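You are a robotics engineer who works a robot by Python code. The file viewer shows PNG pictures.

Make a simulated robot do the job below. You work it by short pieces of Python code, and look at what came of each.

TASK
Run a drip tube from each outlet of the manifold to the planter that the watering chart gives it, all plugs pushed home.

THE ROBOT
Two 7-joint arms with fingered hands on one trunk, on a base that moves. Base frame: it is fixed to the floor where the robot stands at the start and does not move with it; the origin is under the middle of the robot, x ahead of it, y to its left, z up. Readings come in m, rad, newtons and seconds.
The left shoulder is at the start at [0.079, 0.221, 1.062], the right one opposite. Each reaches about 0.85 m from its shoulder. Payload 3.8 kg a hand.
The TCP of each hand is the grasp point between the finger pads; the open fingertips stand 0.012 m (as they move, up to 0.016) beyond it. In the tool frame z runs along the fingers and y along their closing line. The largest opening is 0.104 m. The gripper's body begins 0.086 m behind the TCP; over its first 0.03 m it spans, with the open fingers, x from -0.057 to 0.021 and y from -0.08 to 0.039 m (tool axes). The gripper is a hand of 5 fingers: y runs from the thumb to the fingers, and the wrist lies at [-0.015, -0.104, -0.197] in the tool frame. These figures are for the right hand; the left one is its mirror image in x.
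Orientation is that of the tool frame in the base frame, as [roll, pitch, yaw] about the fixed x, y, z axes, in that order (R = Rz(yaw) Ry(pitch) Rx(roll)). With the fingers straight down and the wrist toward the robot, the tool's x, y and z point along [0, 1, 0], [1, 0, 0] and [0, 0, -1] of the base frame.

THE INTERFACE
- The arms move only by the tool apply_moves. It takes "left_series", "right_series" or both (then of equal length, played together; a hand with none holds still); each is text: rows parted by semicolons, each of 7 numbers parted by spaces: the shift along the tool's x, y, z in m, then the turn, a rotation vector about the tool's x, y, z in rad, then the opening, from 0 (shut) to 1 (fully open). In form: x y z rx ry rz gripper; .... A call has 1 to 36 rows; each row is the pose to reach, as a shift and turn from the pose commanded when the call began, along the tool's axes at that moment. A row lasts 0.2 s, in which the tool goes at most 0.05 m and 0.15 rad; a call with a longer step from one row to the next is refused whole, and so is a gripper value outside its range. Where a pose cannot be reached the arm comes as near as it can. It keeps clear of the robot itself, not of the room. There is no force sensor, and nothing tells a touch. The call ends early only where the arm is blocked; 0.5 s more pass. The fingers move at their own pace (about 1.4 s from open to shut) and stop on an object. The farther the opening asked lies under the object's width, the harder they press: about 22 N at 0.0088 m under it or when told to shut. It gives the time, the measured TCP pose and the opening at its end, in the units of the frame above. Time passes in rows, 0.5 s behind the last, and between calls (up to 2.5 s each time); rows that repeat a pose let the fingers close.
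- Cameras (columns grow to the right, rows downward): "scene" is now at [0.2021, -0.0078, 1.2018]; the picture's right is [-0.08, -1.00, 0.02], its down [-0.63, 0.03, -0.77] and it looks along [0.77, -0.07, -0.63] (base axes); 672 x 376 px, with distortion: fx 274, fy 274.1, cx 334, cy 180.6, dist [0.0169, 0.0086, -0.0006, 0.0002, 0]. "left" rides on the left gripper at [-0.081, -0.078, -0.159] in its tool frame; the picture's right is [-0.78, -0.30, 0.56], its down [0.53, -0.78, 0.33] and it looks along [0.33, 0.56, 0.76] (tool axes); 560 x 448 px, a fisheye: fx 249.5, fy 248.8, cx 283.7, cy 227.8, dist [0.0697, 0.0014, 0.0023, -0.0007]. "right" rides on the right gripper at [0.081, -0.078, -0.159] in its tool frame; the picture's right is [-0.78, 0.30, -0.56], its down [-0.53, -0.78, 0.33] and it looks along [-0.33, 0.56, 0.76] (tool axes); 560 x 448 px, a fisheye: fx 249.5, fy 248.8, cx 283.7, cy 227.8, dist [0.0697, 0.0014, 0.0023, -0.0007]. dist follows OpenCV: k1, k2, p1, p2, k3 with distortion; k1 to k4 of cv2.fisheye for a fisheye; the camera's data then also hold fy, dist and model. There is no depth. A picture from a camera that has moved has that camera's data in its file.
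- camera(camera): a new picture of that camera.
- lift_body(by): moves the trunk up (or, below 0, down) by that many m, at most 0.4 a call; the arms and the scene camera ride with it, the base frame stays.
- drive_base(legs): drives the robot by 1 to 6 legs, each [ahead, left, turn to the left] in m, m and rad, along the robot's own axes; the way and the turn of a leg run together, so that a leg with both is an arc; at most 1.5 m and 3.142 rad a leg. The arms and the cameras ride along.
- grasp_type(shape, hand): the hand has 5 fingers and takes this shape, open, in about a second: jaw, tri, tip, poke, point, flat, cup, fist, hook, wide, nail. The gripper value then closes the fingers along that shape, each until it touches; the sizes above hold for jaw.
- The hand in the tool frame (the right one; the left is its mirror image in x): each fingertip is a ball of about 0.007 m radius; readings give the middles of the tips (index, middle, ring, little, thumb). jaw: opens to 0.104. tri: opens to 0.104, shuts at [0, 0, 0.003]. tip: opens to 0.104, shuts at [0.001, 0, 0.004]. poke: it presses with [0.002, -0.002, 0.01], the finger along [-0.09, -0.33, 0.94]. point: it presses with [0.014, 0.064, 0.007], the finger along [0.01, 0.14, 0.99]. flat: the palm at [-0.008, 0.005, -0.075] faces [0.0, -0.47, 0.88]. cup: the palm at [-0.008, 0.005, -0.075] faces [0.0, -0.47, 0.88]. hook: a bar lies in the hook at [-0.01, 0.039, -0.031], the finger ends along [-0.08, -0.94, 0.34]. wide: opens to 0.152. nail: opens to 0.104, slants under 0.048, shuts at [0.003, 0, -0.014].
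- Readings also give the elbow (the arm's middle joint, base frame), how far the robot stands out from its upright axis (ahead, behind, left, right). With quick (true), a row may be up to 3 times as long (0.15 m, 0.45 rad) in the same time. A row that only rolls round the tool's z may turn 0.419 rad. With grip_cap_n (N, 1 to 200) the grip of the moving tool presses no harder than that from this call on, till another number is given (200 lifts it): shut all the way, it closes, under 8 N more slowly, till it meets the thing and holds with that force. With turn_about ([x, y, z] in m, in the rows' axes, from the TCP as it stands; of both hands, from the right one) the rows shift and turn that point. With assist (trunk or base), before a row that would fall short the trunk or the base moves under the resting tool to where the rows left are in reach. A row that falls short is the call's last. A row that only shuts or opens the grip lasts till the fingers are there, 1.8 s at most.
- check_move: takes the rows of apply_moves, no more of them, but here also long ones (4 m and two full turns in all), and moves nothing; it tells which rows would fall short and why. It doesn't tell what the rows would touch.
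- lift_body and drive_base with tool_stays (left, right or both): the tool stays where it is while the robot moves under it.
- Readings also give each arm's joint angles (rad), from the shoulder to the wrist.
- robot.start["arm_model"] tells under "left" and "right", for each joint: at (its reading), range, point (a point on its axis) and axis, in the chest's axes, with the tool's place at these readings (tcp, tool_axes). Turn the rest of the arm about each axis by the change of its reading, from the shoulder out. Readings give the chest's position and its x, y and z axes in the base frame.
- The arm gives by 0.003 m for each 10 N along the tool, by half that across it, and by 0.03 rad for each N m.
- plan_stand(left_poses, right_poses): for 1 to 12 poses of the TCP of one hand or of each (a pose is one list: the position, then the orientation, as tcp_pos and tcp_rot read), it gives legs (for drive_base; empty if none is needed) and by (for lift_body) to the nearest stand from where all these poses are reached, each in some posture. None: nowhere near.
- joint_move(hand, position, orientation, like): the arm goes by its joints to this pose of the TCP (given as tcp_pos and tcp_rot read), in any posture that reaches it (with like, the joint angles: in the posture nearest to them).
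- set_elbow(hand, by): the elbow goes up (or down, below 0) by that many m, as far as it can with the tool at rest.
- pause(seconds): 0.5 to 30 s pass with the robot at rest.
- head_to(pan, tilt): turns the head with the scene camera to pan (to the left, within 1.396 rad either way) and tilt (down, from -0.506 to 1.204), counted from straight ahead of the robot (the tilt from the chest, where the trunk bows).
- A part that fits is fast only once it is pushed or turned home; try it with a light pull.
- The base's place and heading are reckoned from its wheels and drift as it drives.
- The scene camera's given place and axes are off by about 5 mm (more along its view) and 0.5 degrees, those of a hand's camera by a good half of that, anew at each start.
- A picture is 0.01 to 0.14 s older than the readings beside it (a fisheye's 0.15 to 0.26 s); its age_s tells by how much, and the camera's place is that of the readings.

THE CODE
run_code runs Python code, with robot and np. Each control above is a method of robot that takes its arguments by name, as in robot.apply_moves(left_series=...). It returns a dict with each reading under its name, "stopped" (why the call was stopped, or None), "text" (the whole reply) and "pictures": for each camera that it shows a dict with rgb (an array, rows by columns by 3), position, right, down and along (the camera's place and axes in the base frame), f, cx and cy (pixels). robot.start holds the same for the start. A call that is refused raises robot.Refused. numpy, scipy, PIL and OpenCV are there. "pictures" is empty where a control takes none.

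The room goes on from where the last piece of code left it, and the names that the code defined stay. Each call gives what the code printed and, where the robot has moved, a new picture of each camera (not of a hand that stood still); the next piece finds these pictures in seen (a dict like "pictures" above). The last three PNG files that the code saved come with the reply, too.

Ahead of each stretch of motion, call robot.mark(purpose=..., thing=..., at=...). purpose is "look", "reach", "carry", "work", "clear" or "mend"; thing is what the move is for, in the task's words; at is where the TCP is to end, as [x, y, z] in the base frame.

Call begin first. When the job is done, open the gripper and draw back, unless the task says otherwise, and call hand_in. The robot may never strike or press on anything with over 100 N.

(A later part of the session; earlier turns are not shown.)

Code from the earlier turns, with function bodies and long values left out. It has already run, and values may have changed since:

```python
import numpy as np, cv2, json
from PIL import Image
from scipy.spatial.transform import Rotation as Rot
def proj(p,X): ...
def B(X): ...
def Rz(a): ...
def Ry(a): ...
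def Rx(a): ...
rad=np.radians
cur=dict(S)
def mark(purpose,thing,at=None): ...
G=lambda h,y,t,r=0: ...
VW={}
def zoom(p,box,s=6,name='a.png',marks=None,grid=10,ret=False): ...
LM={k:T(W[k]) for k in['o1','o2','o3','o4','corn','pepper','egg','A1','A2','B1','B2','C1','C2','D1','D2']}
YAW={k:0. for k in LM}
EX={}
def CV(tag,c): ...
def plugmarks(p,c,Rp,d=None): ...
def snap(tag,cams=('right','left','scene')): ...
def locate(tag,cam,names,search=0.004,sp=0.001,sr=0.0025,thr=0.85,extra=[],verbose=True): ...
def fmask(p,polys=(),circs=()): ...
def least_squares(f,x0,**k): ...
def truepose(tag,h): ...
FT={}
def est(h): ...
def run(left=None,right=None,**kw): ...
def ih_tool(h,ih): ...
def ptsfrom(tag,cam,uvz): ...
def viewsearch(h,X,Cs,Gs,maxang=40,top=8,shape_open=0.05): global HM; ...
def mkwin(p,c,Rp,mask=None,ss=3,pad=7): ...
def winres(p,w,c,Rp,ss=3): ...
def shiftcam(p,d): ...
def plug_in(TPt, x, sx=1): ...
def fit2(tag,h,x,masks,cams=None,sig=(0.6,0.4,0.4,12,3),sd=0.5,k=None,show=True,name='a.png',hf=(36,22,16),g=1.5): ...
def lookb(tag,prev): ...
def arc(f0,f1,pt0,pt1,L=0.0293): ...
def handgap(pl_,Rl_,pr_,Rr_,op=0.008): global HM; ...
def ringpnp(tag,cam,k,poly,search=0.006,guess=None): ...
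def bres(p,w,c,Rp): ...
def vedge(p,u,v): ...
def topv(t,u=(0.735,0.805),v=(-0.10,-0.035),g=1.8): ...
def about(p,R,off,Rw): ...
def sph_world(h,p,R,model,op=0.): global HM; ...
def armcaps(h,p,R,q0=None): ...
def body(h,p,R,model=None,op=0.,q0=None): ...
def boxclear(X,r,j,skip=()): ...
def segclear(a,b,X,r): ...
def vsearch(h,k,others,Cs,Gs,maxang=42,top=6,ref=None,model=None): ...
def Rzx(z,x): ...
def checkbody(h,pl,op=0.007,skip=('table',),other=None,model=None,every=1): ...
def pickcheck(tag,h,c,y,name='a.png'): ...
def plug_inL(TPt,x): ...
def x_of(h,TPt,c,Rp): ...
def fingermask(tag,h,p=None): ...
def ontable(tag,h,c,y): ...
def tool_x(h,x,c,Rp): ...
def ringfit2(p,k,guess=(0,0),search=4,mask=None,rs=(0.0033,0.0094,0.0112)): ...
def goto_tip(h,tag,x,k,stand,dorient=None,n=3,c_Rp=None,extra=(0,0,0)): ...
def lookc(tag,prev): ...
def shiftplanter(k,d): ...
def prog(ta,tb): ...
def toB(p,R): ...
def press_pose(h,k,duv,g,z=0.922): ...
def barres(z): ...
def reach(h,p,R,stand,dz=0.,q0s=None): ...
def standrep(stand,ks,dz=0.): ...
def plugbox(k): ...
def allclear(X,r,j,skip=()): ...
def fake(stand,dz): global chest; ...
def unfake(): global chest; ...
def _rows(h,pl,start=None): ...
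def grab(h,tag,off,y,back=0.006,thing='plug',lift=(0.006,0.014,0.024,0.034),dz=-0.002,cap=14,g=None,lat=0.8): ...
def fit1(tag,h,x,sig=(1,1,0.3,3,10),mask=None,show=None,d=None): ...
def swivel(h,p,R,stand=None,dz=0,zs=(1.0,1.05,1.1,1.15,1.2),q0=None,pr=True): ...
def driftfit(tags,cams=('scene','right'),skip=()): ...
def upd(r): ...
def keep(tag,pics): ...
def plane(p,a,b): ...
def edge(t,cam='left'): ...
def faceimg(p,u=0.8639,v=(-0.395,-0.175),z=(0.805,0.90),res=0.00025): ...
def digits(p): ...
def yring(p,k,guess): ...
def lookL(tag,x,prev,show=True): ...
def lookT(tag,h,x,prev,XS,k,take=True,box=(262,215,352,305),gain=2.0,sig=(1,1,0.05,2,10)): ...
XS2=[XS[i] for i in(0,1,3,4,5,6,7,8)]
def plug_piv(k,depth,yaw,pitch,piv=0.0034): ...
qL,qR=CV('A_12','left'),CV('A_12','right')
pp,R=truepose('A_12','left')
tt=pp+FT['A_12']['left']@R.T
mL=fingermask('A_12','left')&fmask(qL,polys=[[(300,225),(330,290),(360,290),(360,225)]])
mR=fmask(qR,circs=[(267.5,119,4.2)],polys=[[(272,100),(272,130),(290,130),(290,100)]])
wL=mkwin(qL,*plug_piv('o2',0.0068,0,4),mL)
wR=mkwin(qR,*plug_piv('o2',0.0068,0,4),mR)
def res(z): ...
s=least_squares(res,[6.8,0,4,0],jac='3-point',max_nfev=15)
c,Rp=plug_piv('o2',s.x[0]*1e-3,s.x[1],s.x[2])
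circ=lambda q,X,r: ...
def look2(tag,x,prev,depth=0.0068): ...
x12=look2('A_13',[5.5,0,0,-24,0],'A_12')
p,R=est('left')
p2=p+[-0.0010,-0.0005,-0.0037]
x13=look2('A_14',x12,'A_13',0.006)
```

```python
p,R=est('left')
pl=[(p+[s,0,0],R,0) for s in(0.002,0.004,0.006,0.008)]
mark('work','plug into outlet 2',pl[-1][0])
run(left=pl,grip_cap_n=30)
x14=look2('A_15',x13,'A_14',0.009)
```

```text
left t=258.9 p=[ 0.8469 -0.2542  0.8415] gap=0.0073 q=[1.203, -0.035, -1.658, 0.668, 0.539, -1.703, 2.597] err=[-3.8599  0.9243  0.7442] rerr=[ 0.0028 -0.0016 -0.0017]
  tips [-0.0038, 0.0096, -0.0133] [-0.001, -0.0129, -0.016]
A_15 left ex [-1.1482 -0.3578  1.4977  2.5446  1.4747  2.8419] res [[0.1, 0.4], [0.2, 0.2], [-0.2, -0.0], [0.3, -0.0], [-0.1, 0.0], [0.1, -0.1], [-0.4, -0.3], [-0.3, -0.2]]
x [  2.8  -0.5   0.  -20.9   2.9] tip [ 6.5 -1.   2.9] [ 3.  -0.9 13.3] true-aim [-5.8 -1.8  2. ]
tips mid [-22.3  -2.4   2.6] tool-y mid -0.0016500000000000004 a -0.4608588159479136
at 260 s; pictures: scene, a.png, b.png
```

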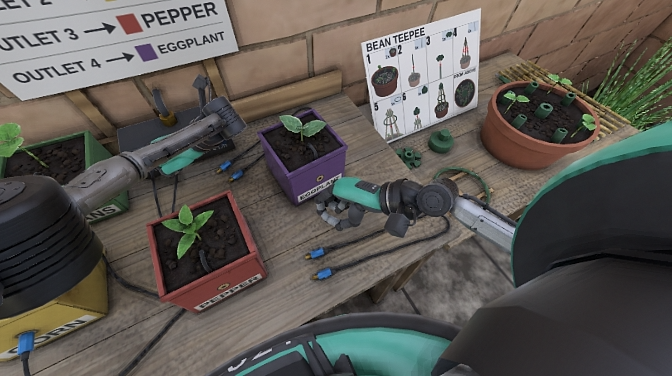

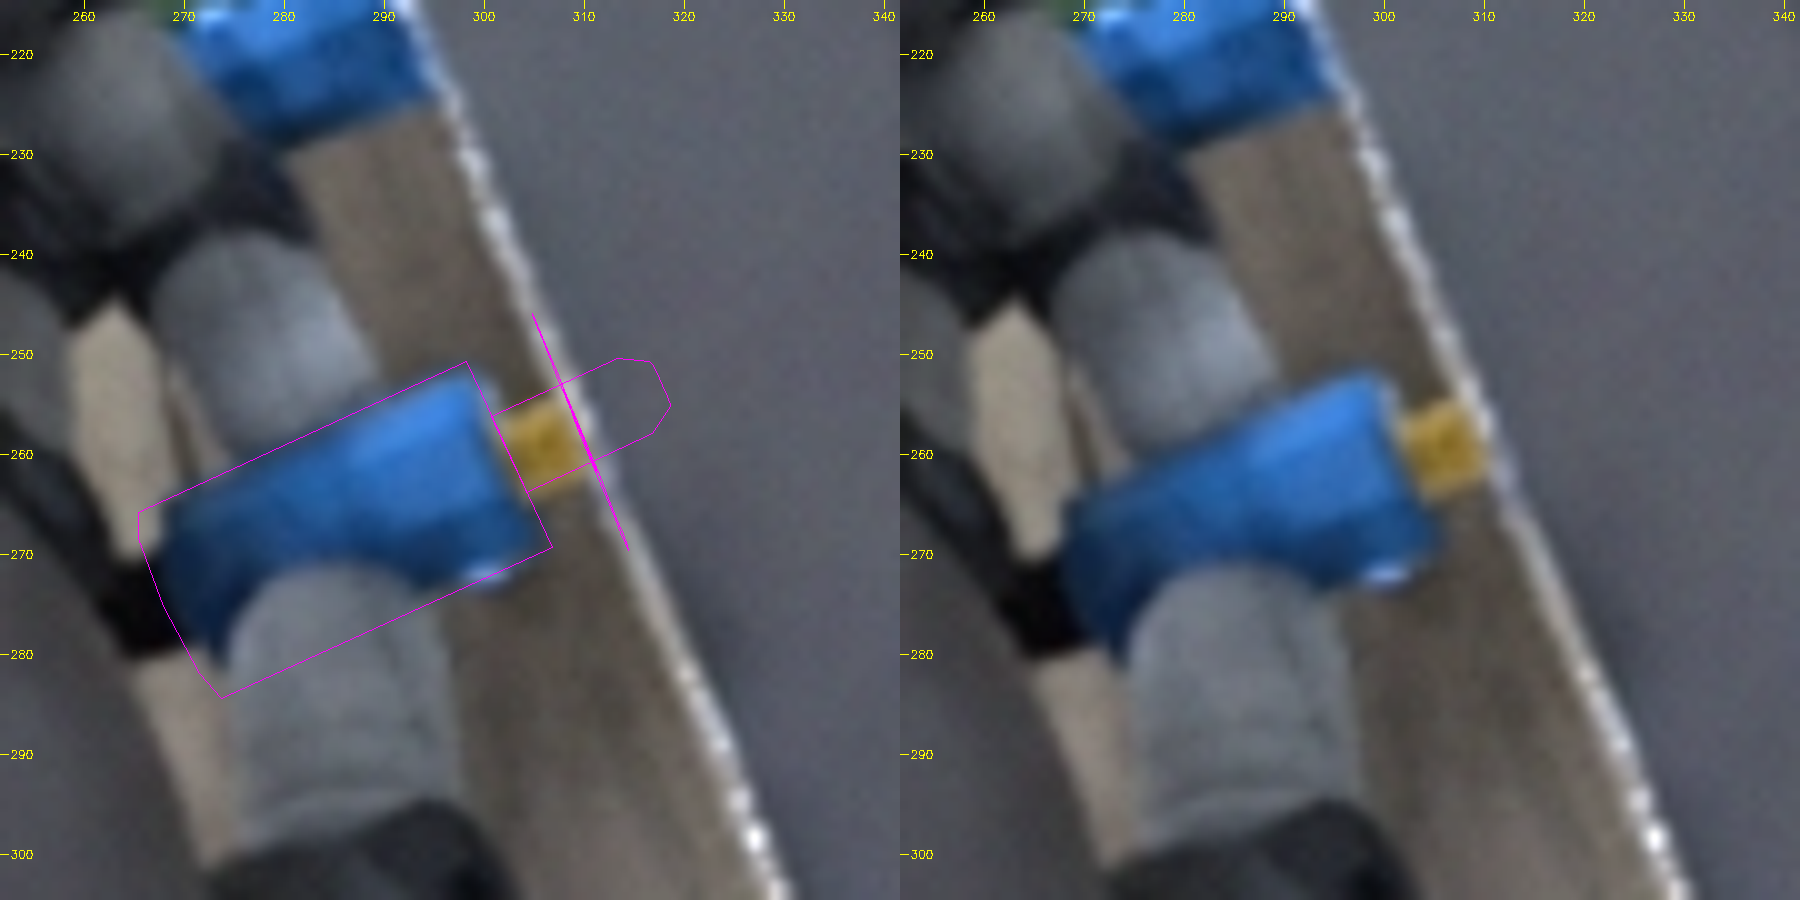

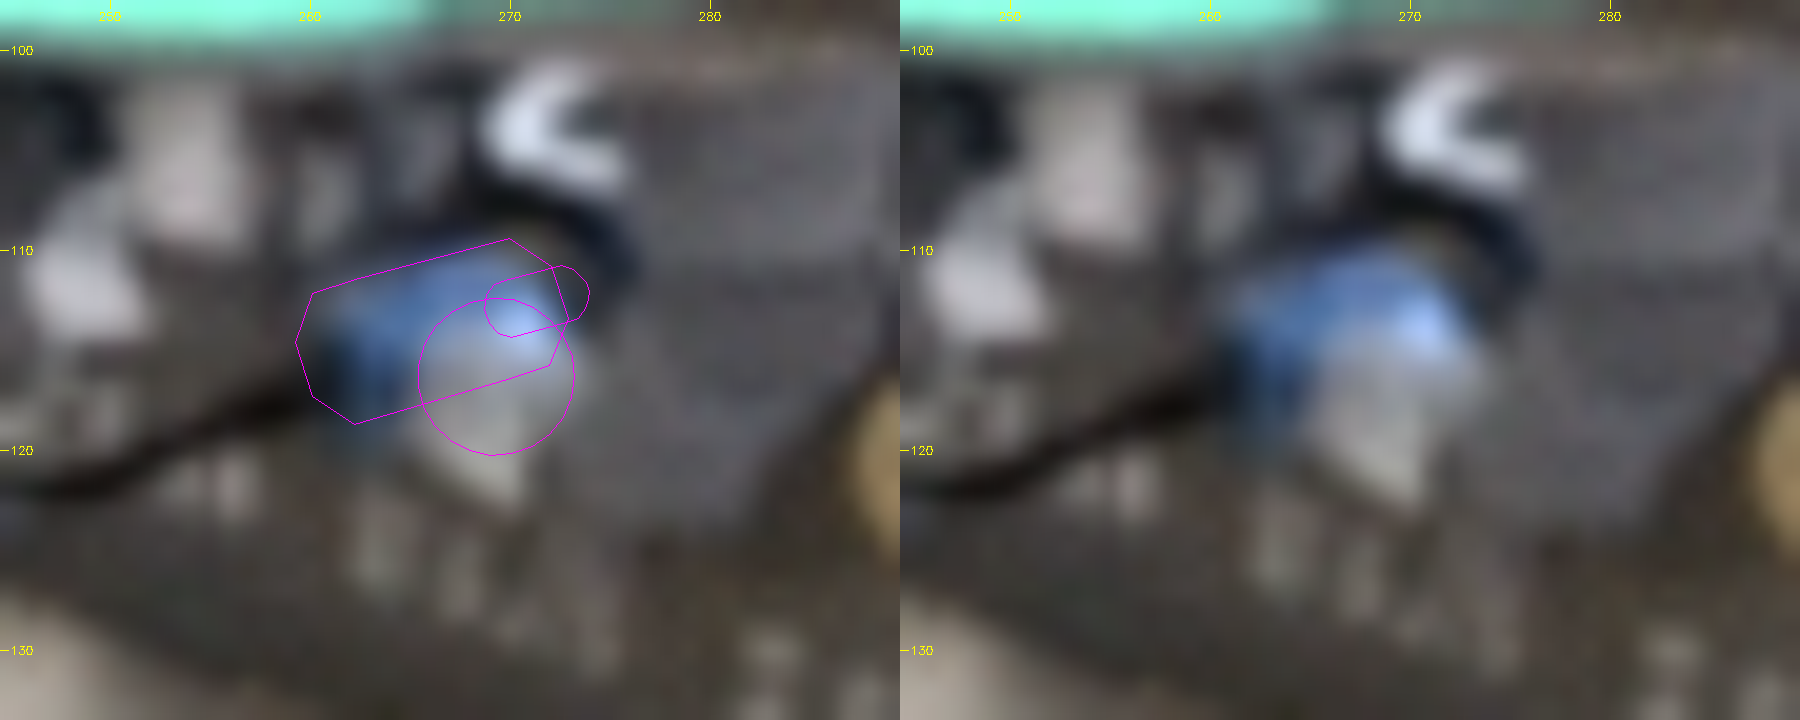

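```python
p,R=est('left')
pl=[(p+[s,0,0],R,0) for s in(0.0015,0.0035,0.0055)]
mark('work','plug into outlet 2',pl[-1][0])
run(left=pl,grip_cap_n=40)
def look2(tag,x,prev,depth=0.0068):
    snap(tag,('left','right'));FT[tag]={a:np.array(cur[a+'_fingertips']) for a in('left','right')}
    x=lookT(tag,'left',x,prev,XS2,'o2',take=False,box=(252,215,342,305),sig=(2,2,0.05,2,10));locate(tag,'right',['o3','o4','D1'],search=0.006,sp=0.002,sr=0.004)
    qR=CV(tag,'right');pp,R=truepose(tag,'left');tt=pp+FT[tag]['left']@R.T;print('tips mid',np.round((tt[[0,4]].mean(0)-LM['o2'])*1000,1),'tool-y mid',FT[tag]['left'][[0,4],1].mean(),'a',x[1]*0.914-x[2]*0.407,'chest',cur['chest position'],cur['robot x, y, heading'])
    Image.fromarray(np.hstack([zoom(dict(qR,rgb=np.clip(qR['rgb']*2.3,0,255).astype(np.uint8)),(245,98,290,134),20,marks=m,ret=True) for m in(plugmarks(qR,*plug_piv('o2',depth,0,0))+[circ(qR,tt[4],0.008)],None)])).save('b.png')
    return x
x15=look2('A_16',x14,'A_15',0.009)
```

```text
left t=261.0 p=[ 0.851  -0.2541  0.8423] gap=0.0074 q=[1.204, -0.056, -1.655, 0.625, 0.539, -1.686, 2.585] err=[-5.262   1.0547  1.5442] rerr=[ 0.001  -0.0014 -0.0004]
  tips [-0.0034, 0.0109, -0.0123] [0.001, -0.0122, -0.016]
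lost [ 0.8668 -0.1817  0.897 ] 0.79
A_16 left ex [0.217  0.4652 2.3361 2.3902 0.0659 5.45  ] res [[-0.5, -0.5], [0.2, 0.1], [0.2, -0.2], [-0.2, -0.0], [-0.0, -0.1], [0.1, 0.4], [-0.3, 0.2]]
x [  0.4  -0.4   0.1 -21.5   3.5] tip [ 7.4 -0.9  3.4] [ 4.  -0.4 13.1] true-aim [-8.  -2.1  2.8]
A_16 right  o4(-0.5,0.5|0.99) D1(-0.4,0.9)
 ex [ 0.7314  0.198   0.6059  1.2348 -0.594  -1.0548] res [0.1 0.2]
tips mid [-19.9  -1.5   2.7] tool-y mid -0.0006500000000000004 a -0.42333061166077823 chest [0.28340011864417247, -0.298288144472396, 1.2406] [np.float64(0.3017912198195487), np.float64(-0.29658891006917915), np.float64(0.11639446547675344)]
at 262 s; pictures: scene, left, a.png, b.png
```

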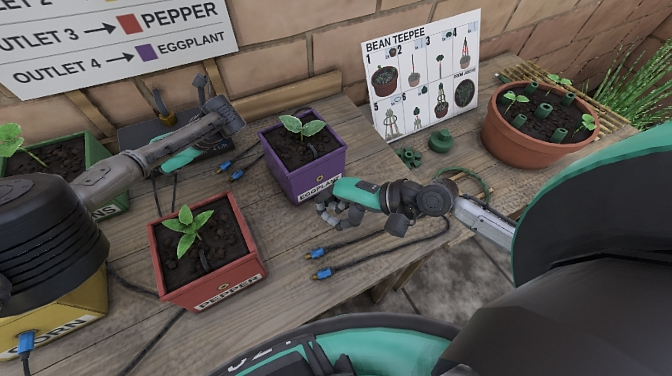

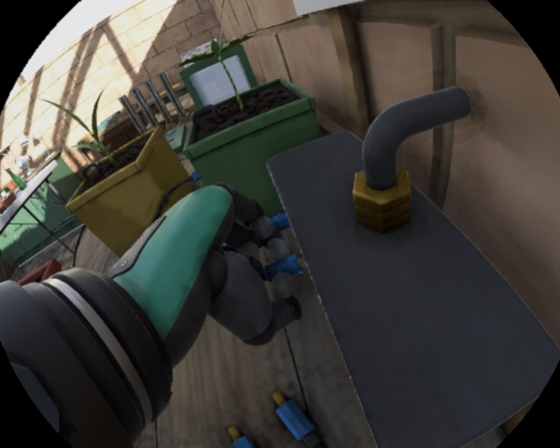

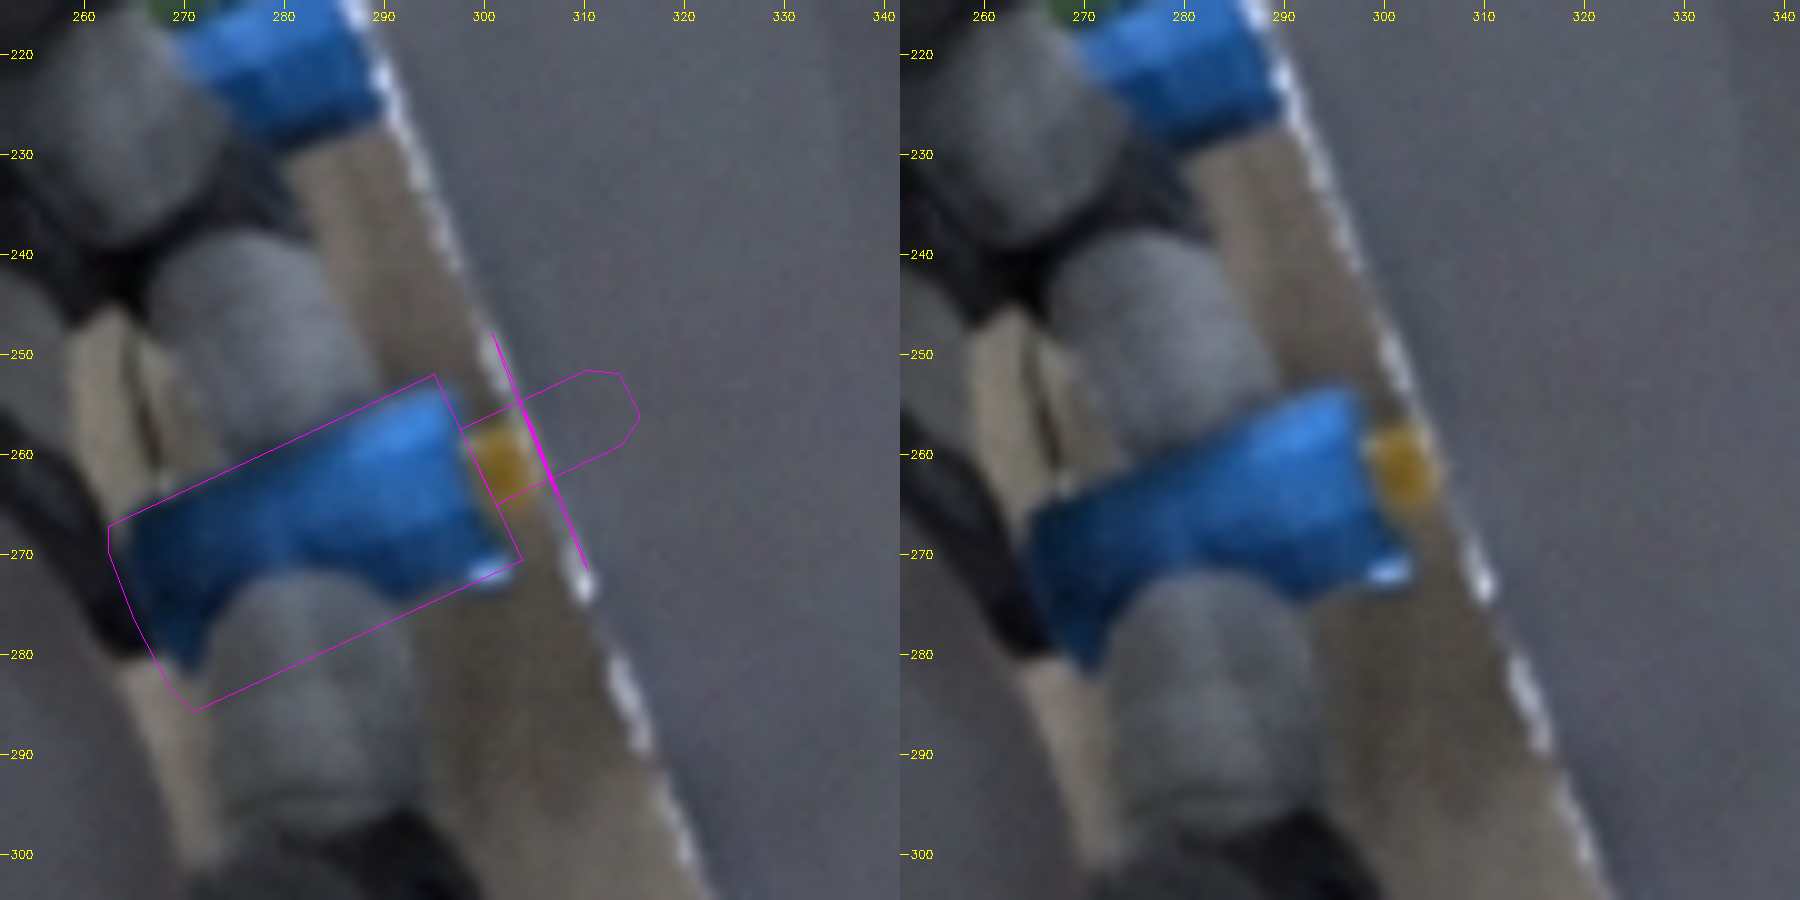

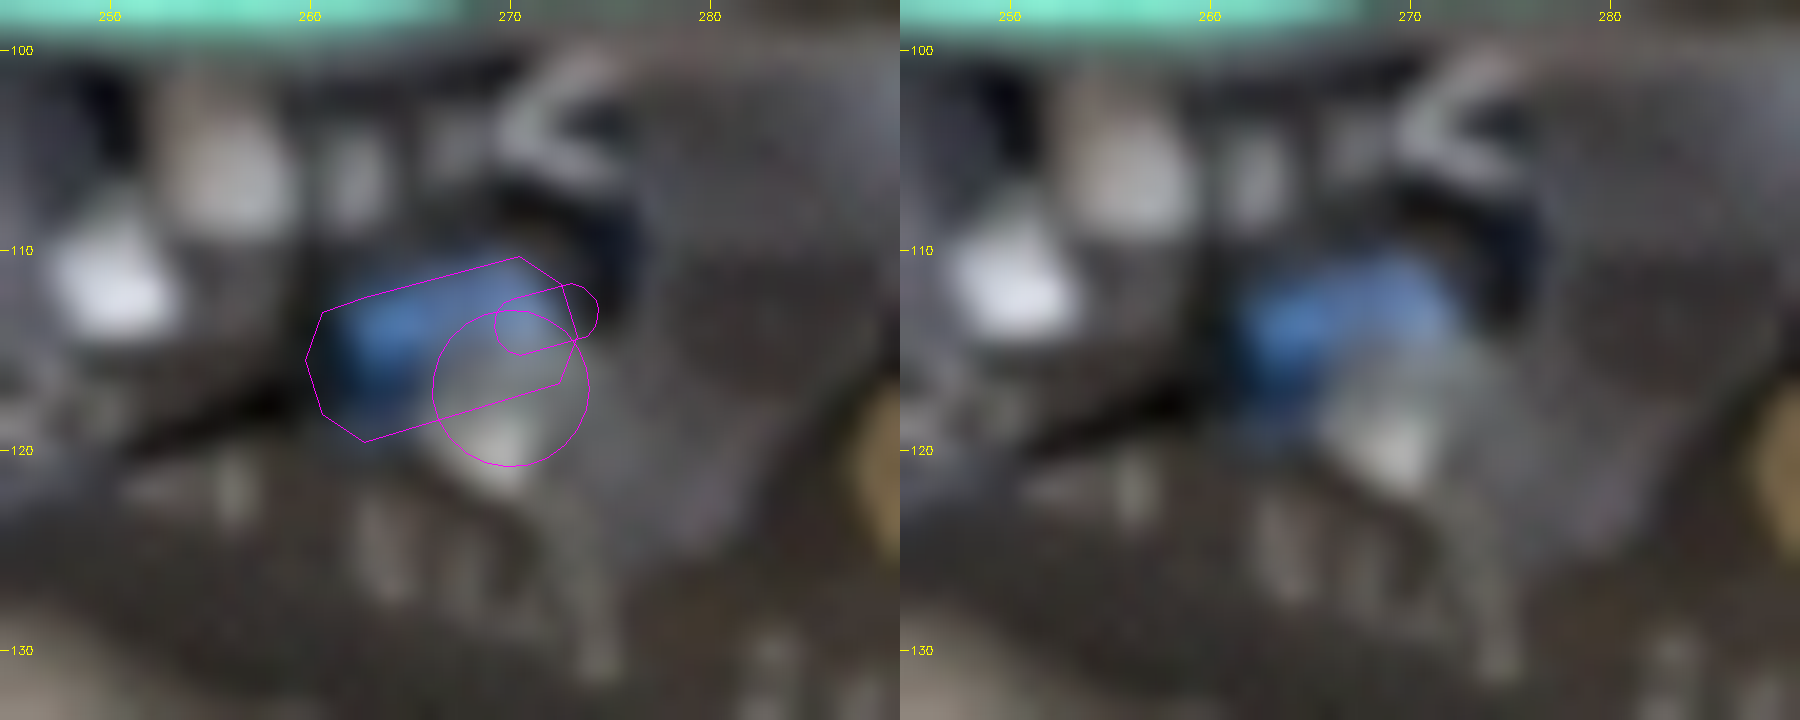

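```python
print(list(VW.keys()))
ims=[]
for t in('a6','a7','a8','a9','a10','a11'):
    if t in VW and 'left' in VW[t]:
        p=VW[t]['left'];print(t,np.round(p['tcp'][0],4),FT[t]['left'][[0,4]].tolist());im=zoom(dict(p,rgb=np.clip(p['rgb']*1.5,0,255).astype(np.uint8)),(255,225,335,305),7,ret=True);cv2.putText(im,t,(400,40),0,1,(0,255,255),2);ims.append(im)
while len(ims)<6: ims.append(ims[0]*0)
Image.fromarray(np.vstack([np.hstack(ims[:3]),np.hstack(ims[3:])])).save('a.png')
for t in VW:
    if t in FT and 'right' in VW[t] and t[0] in 'ijkbm': print(t,np.round(VW[t]['right']['tcp'][0],4),FT[t]['right'][[0,4]].tolist())
```

```text
['start', 'lift', 'stand', 'stand2', 'h1', 'g1', 'g2', 'g3', 'c1', 'g4', 'g5', 'g6', 'g7', 'c2', 'i1', 'n0', 'n1', 'n2', 'n3', 'n4', 'n5', 'n6', 'i2', 'i3', 'i4', 'i5', 'i6', 'r1', 'r2', 'r3', 'j1', 'j2', 'j3', 'j4', 'j5', 'j6', 'j7', 'c0', 'k0', 'k1', 'k2', 'b0', 'b1', 'b2', 'b3', 'b4', 'b5', 'b6', 'b7', 'b8', 'b9', 'b10', 'b11', 'b12', 'b13', 'b14', 'b15', 'b16', 'b17', 'b17s', 'b18', 'b19', 'b20', 'b21', 'b22', 'b23', 'b24', 'a0', 'a1', 'a2', 'a3g', 'a3l', 'a4', 'a5', 'a6', 'a7', 'a8', 'a9', 'a10', 'a11', 'r0', 'r4g', 'r4l', 'r5', 'r6', 's0', 's1', 's2', 'A_3', 'A_4', 'A_5', 'A_6', 'A_7', 'A_8', 'A_9', 'A_10', 'A_11', 'A_12', 'A_13', 'A_14', 'A_15', 'A_16']
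a6 [ 0.555  -0.0185  0.8476] [[-0.0035, 0.01, -0.0139], [-0.0032, -0.0133, -0.0146]]
a7 [ 0.5616 -0.0192  0.8485] [[-0.0035, 0.01, -0.0139], [-0.0016, -0.0133, -0.0164]]
a8 [ 0.5616 -0.0192  0.8487] [[-0.0035, 0.01, -0.0139], [-0.0023, -0.0136, -0.0142]]
a9 [ 0.5674 -0.0205  0.8486] [[-0.0035, 0.01, -0.0139], [-0.0029, -0.0125, -0.0163]]
a10 [ 0.5699 -0.0181  0.8496] [[-0.0029, 0.0095, -0.0144], [-0.0029, -0.0125, -0.0163]]
a11 [ 0.5651 -0.0172  0.8495] [[-0.0039, 0.0104, -0.0128], [-0.0046, -0.0135, -0.0148]]
i1 [ 0.8206 -0.2081  0.8605] [[0.003, 0.0058, 0.0038], [-0.0003, -0.0039, 0.0026]]
i2 [ 0.8175 -0.2149  0.8406] [[0.0021, 0.0102, -0.0145], [0.0031, -0.0141, -0.0148]]
i3 [ 0.8346 -0.2117  0.8414] [[0.0021, 0.0102, -0.0145], [0.0031, -0.0141, -0.0148]]
i4 [ 0.8427 -0.211   0.8442] [[0.0024, 0.0106, -0.0129], [0.0035, -0.0133, -0.0151]]
j1 [ 0.8227 -0.2069  0.8378] [[0.0029, 0.0111, -0.0142], [0.0037, -0.0137, -0.0149]]
j2 [ 0.8345 -0.2086  0.8419] [[0.0029, 0.0111, -0.0142], [0.0037, -0.0137, -0.0149]]
b0 [0.4861 0.0927 0.8181] [[0.002, 0.02, -0.0127], [0.0018, -0.0209, -0.0149]]
b1 [0.4909 0.0899 0.7938] [[0.002, 0.02, -0.0127], [0.0018, -0.0209, -0.0149]]
b4 [ 0.7347 -0.0966  0.8536] [[0.0038, 0.01, -0.0135], [0.0034, -0.0126, -0.0156]]
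b5 [ 0.7443 -0.0613  0.8509] [[0.0046, 0.0104, -0.0137], [0.002, -0.013, -0.0148]]
b6 [ 0.7441 -0.0613  0.851 ] [[0.0046, 0.0104, -0.0137], [0.002, -0.013, -0.0148]]
b13 [ 0.7686 -0.0546  0.8551] [[0.003, 0.0099, -0.0131], [0.0008, -0.0121, -0.0171]]
b14 [ 0.7688 -0.0546  0.855 ] [[0.003, 0.0099, -0.0131], [0.0008, -0.0121, -0.0171]]
b15 [ 0.7686 -0.0547  0.8552] [[0.003, 0.0099, -0.0131], [0.0008, -0.0121, -0.0171]]
b24 [ 0.4286 -0.1286  0.9431] [[0.0026, 0.0188, -0.0129], [0.0019, -0.0187, -0.0156]]
at 262 s; pictures: a.png
```

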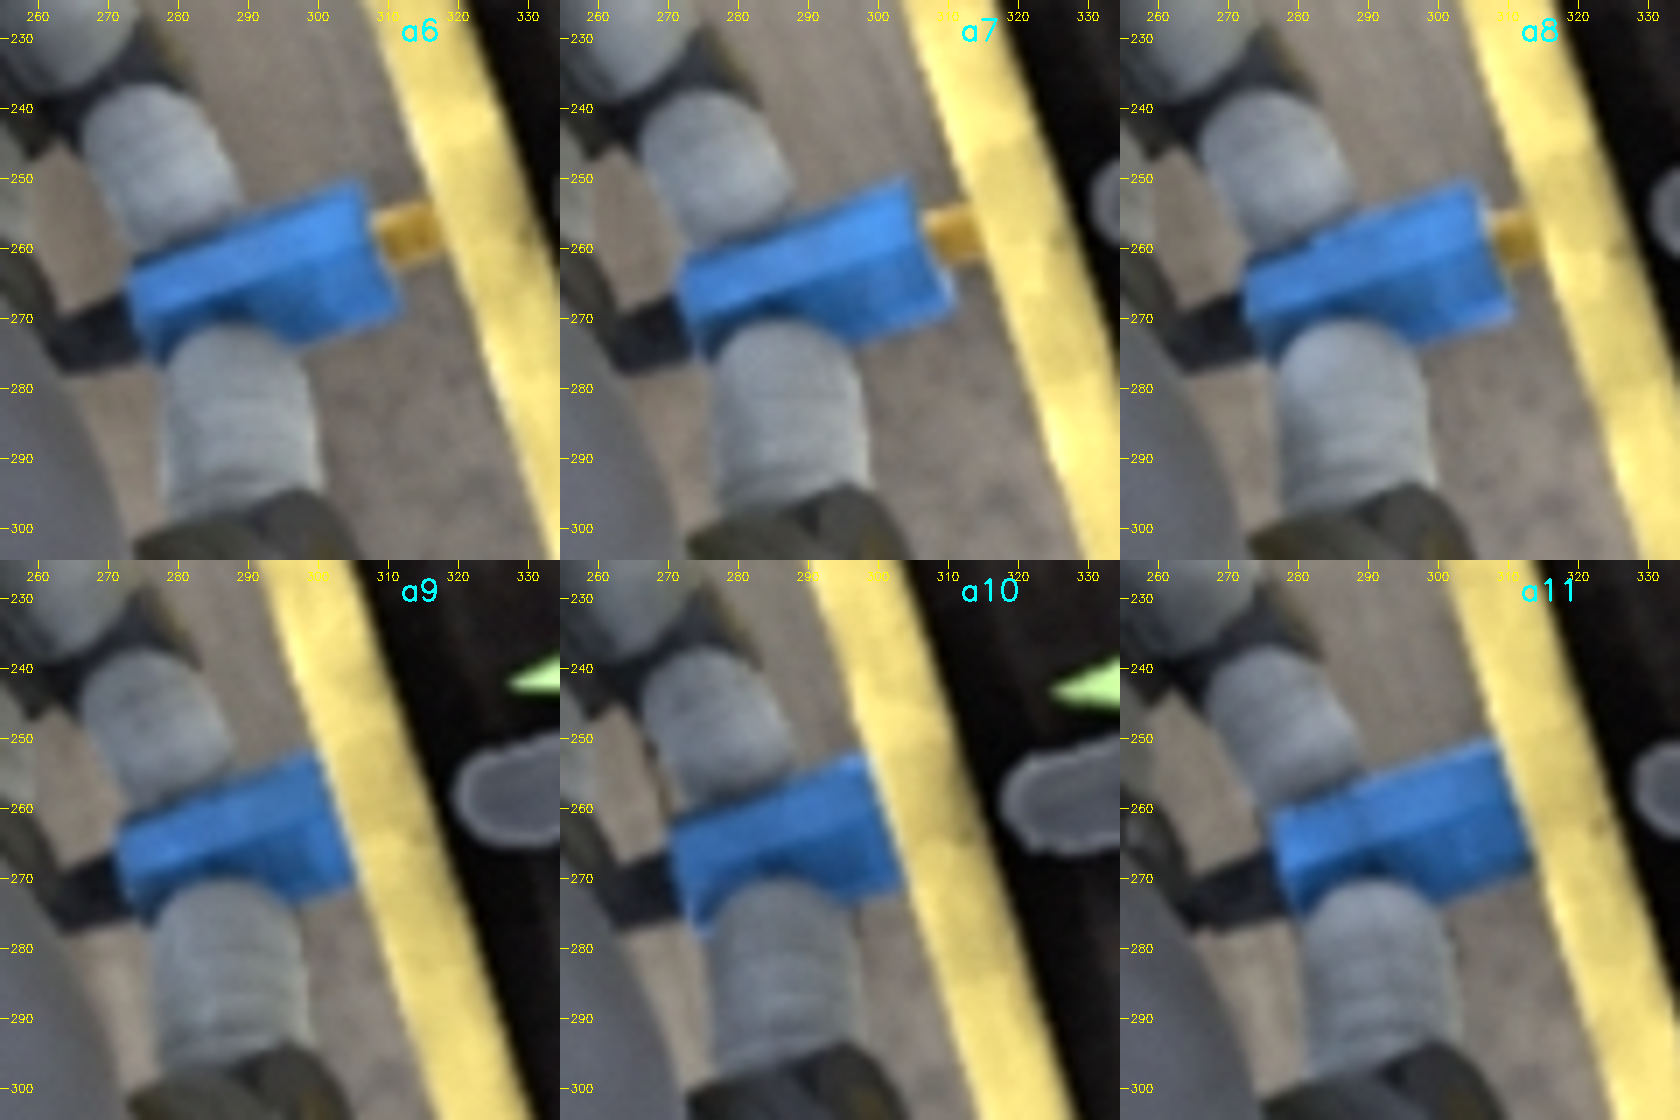

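```python
p,R=est('left')
pl=[(p+[0,-0.001,0.0002],R,0),(p+[0,-0.0022,0.0005],R,0)]
mark('work','plug into outlet 2',pl[-1][0])
run(left=pl,grip_cap_n=34)
x16=look2('A_17',x15,'A_16',0.009)
```

```text
left t=262.8 p=[ 0.8506 -0.2539  0.8419] gap=0.0075 q=[1.203, -0.066, -1.655, 0.604, 0.538, -1.679, 2.58] err=[-5.636   3.4283  0.6442] rerr=[ 0.0019 -0.0015  0.001 ]
  tips [-0.0034, 0.0109, -0.0123] [0.0013, -0.0115, -0.0178]
A_17 left ex [ 0.3073 -1.7593  2.4814  0.15    0.3769  5.5517] res [[-0.0, 0.1], [-0.2, -0.1], [-0.2, 0.1], [0.4, -0.0], [0.3, -0.0], [-0.2, 0.1], [-0.2, 0.1], [-0.1, -0.1]]
x [ -0.2  -0.3   0.1 -21.7   3.6] tip [ 7.4 -0.8  3.1] [ 4.1 -0.3 13.2] true-aim [-7.4  0.1  2.1]
A_17 right  o4(-0.7,-0.9|0.99) D1(-0.6,-0.6)
 ex [ 0.6251 -0.459  -0.6419 -0.574   1.3013 -1.8928] res [0.1 0.2]
tips mid [-19.8  -1.3   3.3] tool-y mid -0.0002999999999999999 a -0.3137690249958301 chest [0.2829995850202786, -0.2981903037031307, 1.2406] [np.float64(0.30179068037561735), np.float64(-0.29648891152418855), np.float64(0.11639446547675344)]
at 264 s; pictures: scene, a.png, b.png
```

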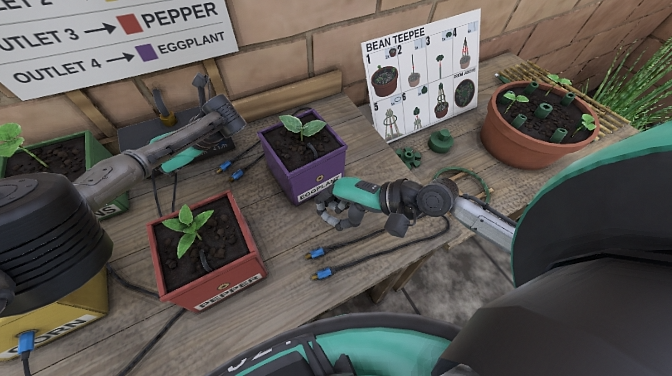

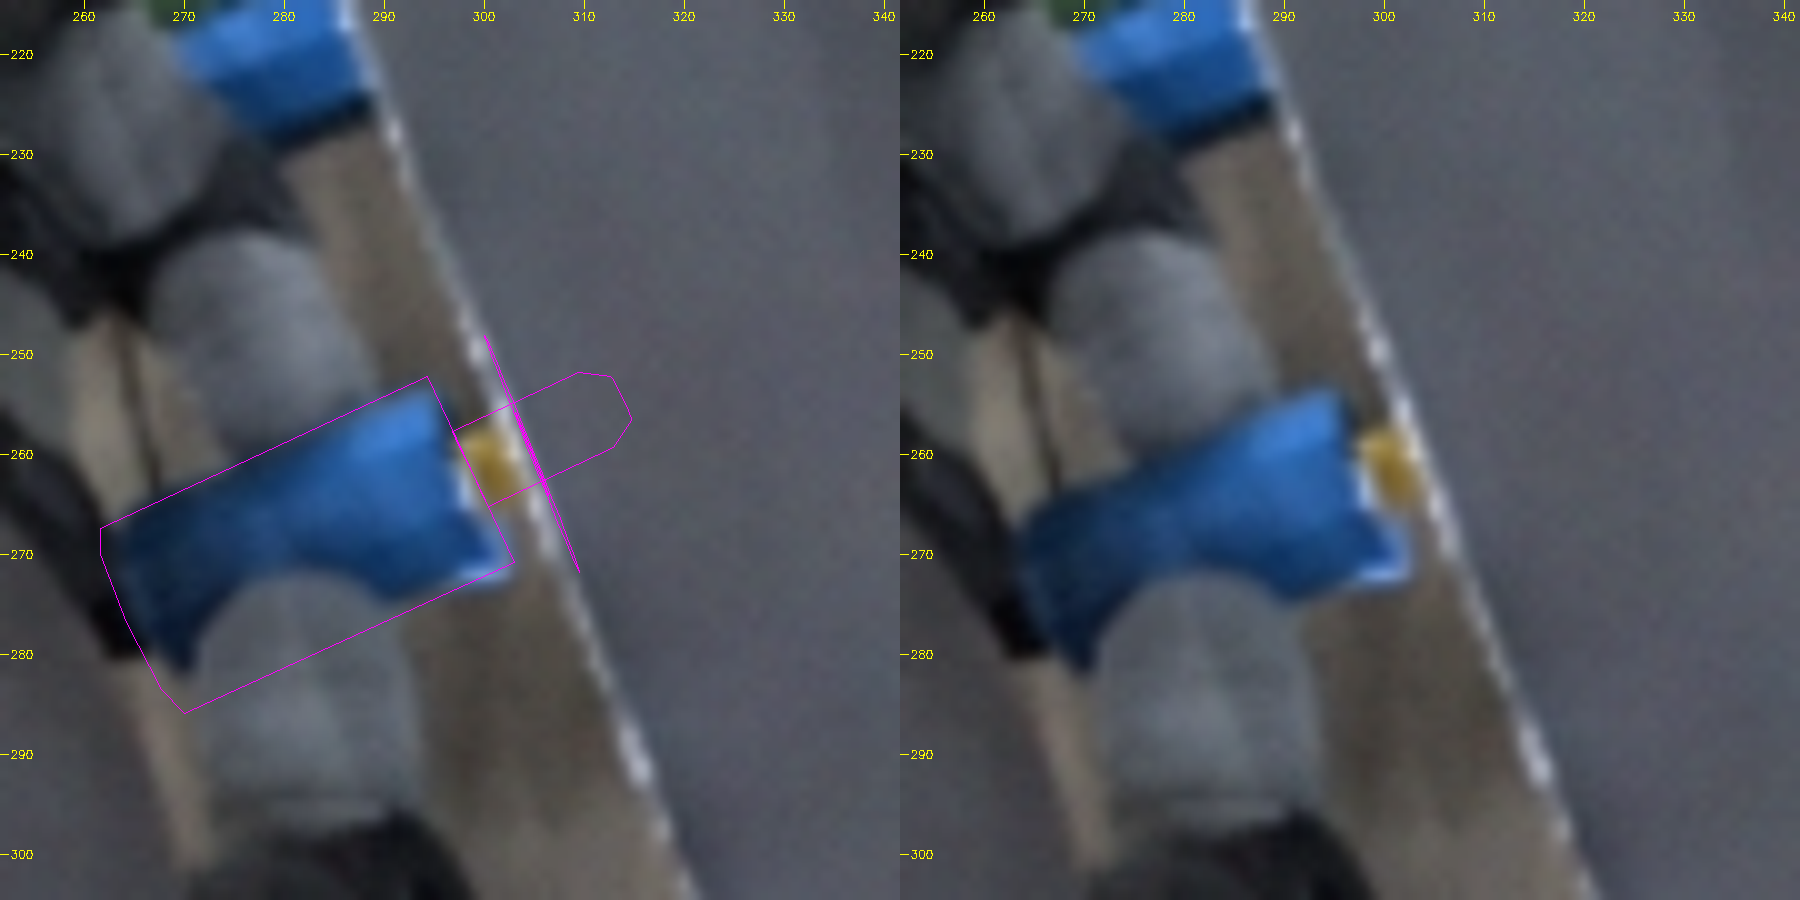

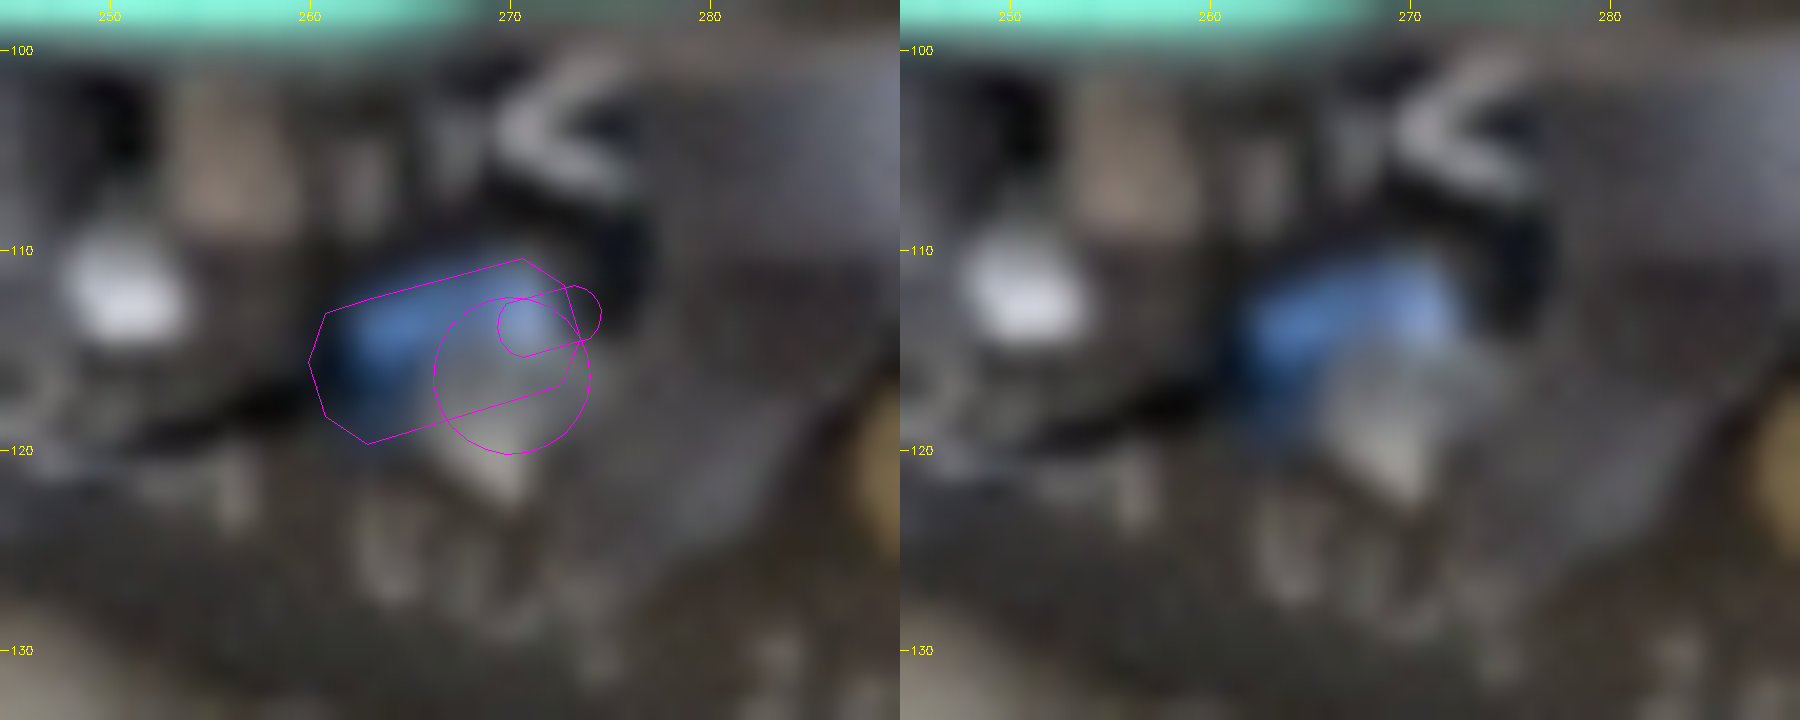

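```python
ims=[]
for t in('j2','j3','j4','j5','j6','j7','b19','b20','b21'):
    if 'right' in VW[t]:
        p=VW[t]['right'];print(t,np.round(p['tcp'][0],4),np.round(np.degrees(Rot.from_matrix(p['tcp'][1]@G('right',0,0).T).as_euler('ZXY')),1));im=zoom(dict(p,rgb=np.clip(p['rgb']*1.7,0,255).astype(np.uint8)),(232,225,312,305),7,ret=True);cv2.putText(im,t,(400,40),0,1,(0,255,255),2);ims.append(im)
while len(ims)<9: ims.append(ims[0]*0)
Image.fromarray(np.vstack([np.hstack(ims[:3]),np.hstack(ims[3:6]),np.hstack(ims[6:])])).save('a.png')
```

```text
j2 [ 0.8345 -0.2086  0.8419] [  0.9  13.8 -21.4]
j3 [ 0.8401 -0.2081  0.8389] [  0.9  13.8 -21.4]
j4 [ 0.8431 -0.2101  0.8366] [  0.8  13.9 -21.2]
j5 [ 0.8519 -0.2087  0.8404] [  0.9  13.9 -21.5]
j6 [ 0.8552 -0.2097  0.8382] [  0.9  13.9 -21.5]
j7 [ 0.8553 -0.2095  0.8398] [  0.8  13.9 -21.5]
b19 [ 0.7723 -0.0517  0.8541] [  3.5  63.  -10.9]
b20 [ 0.7788 -0.0497  0.8552] [  2.6  63.  -10.2]
b21 [ 0.7825 -0.0483  0.8544] [  2.5  62.9 -10.1]
at 264 s; pictures: a.png
```

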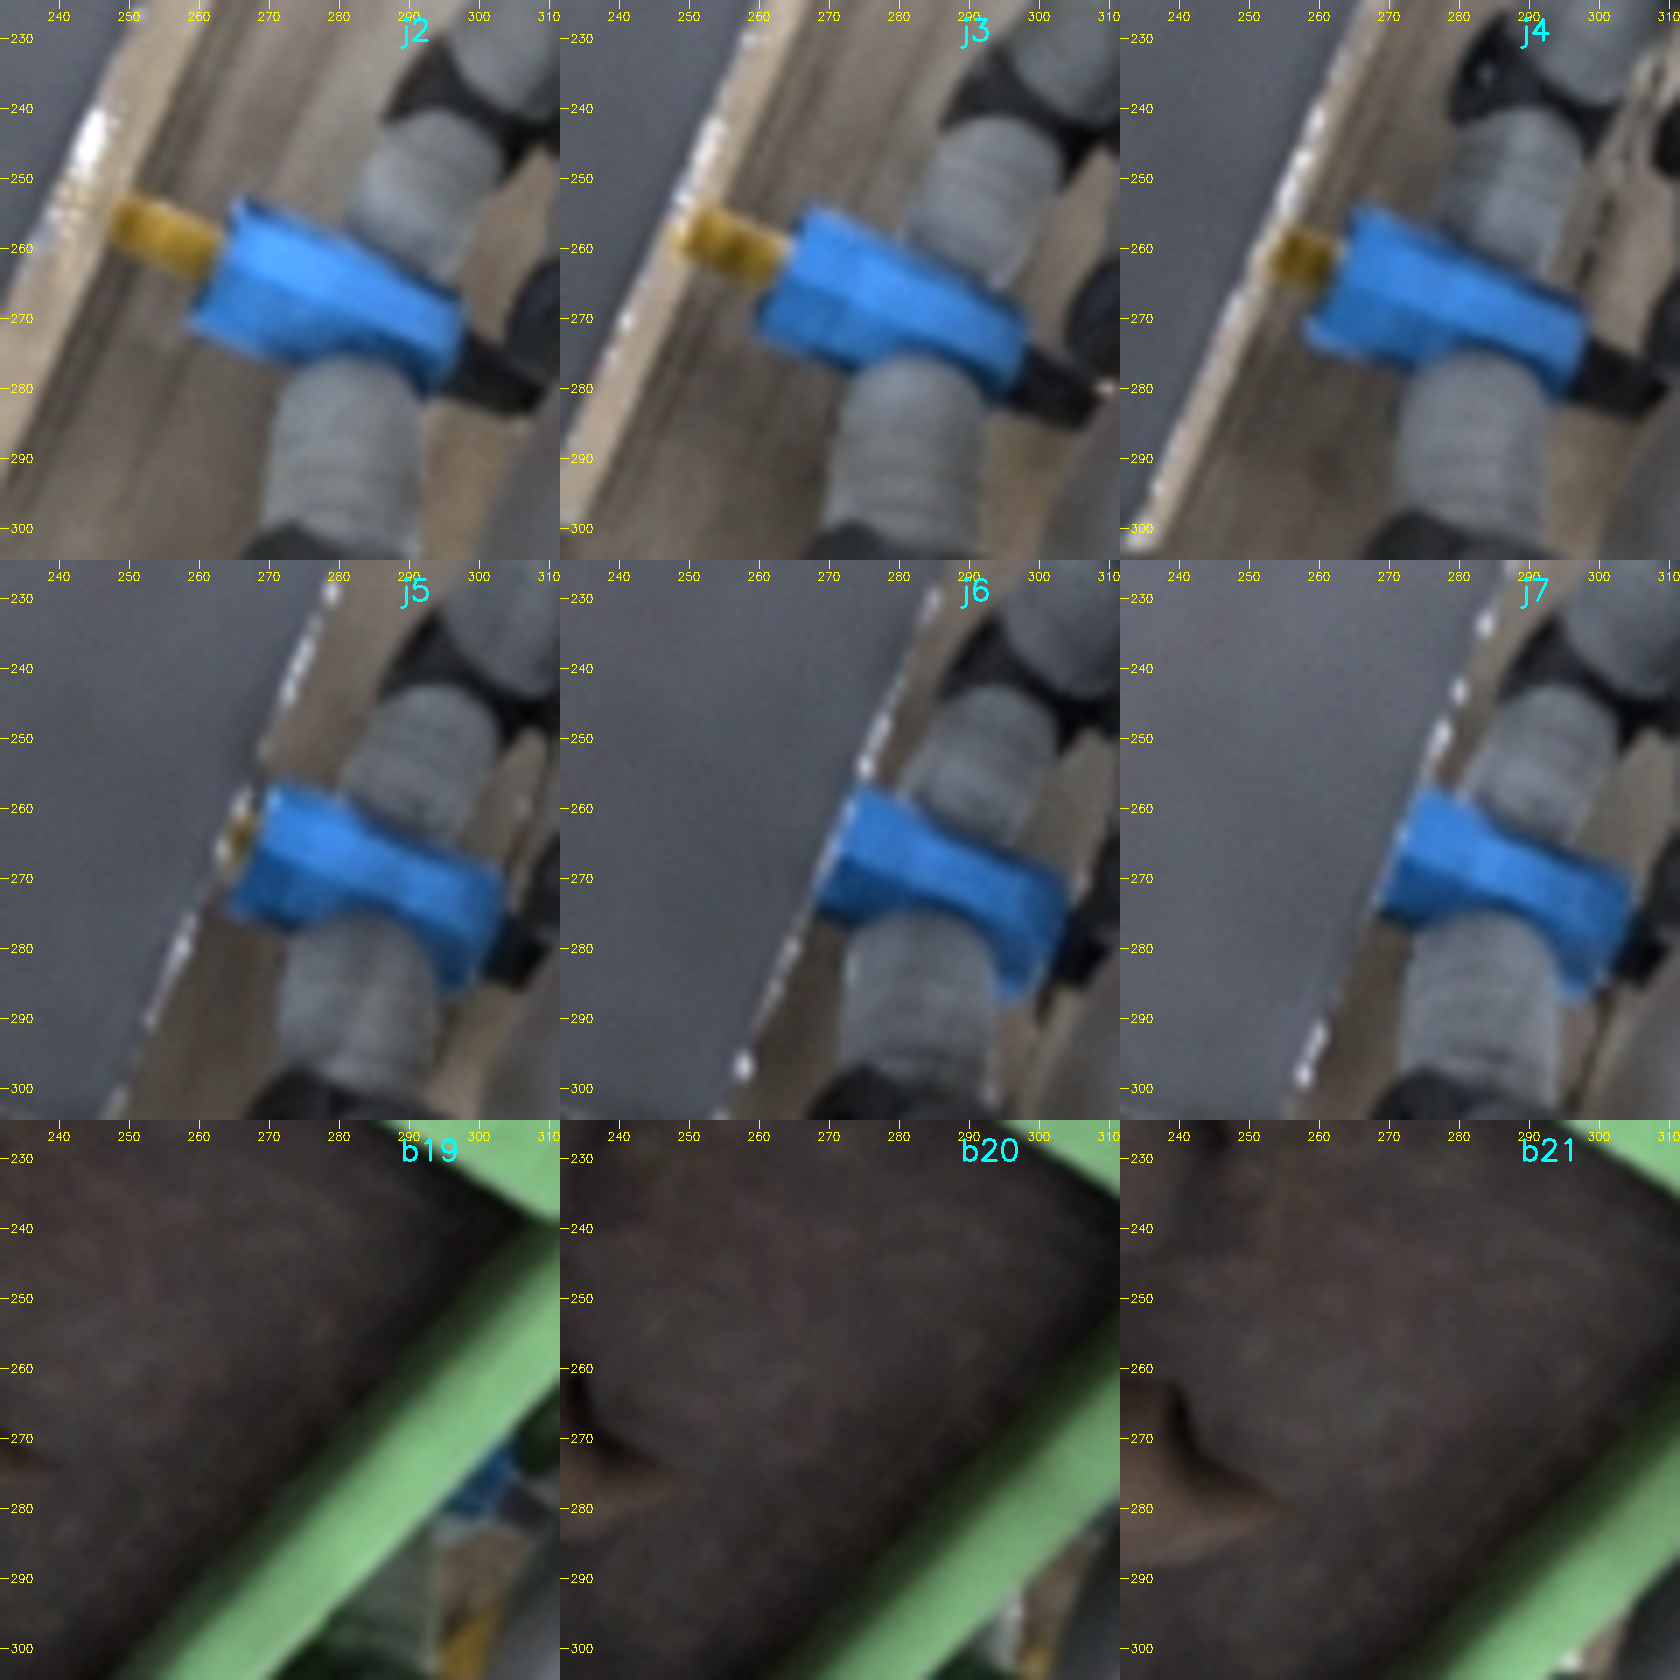

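```python
p,R=est('left');pu=p+[-0.0062,0.0026,0.0]
mark('mend','plug in outlet 2',pu+[0,0,-0.002])
run(left=[(p+[-0.003,0.0014,0],R,0),(pu,R,0)],grip_cap_n=12)
run(left=[(pu,R,0),(pu+[0,0.0002,-0.0012],R,0),(pu+[0,0.0004,-0.0026],R,0)],grip_cap_n=2.5)
x17=look2('A_18',[1.5,0,0,-21,0],'A_16',0.007)
```

```text
left t=264.9 p=[ 0.8481 -0.2538  0.8418] gap=0.0074 q=[1.204, -0.033, -1.653, 0.668, 0.534, -1.7, 2.595] err=[-1.9666  0.9063  0.5442] rerr=[ 0.0046 -0.0027 -0.003 ]
  tips [-0.0034, 0.0109, -0.0123] [-0.0001, -0.0134, -0.0163]
left t=266.3 p=[ 0.8497 -0.2533  0.8408] gap=0.0094 q=[1.203, -0.035, -1.651, 0.663, 0.532, -1.698, 2.594] err=[-0.3427  1.0095  2.1442] rerr=[ 0.0046 -0.0027 -0.003 ]
  tips [-0.0026, 0.0109, -0.0136] [-0.0001, -0.0134, -0.0163]
lost [ 0.8077 -0.3347  0.8086] 0.71
A_18 left ex [-0.3819 -2.1028  2.5067  1.3594 -1.3884  6.453 ] res [[-0.1, -0.5], [-0.2, 0.2], [-0.0, -0.1], [0.1, 0.3], [0.1, 0.3], [-0.4, -0.1], [0.3, -0.1]]
x [  1.5  -0.4   0.  -21.3   3.2] tip [ 7.5 -1.   3.2] [ 3.3 -0.7 13.3] true-aim [-2.7 -2.7  4.5]
A_18 right  o3(-0.8,0.1|0.90) o4(-0.9,-0.1|0.99) D1(-0.5,0.3)
 ex [ 0.4479 -0.3868  0.2167  1.5102  0.5625 -2.53  ] res [0.1 0.2 0.2]
tips mid [-21.   -2.1   3. ] tool-y mid -0.0012500000000000002 a -0.3899183015404814 chest [0.2861043949103705, -0.2990735678461749, 1.24] [np.float64(0.301890678920608), np.float64(-0.2964883720802572), np.float64(0.11639446547675344)]
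at 267 s; pictures: scene, a.png, b.png
```

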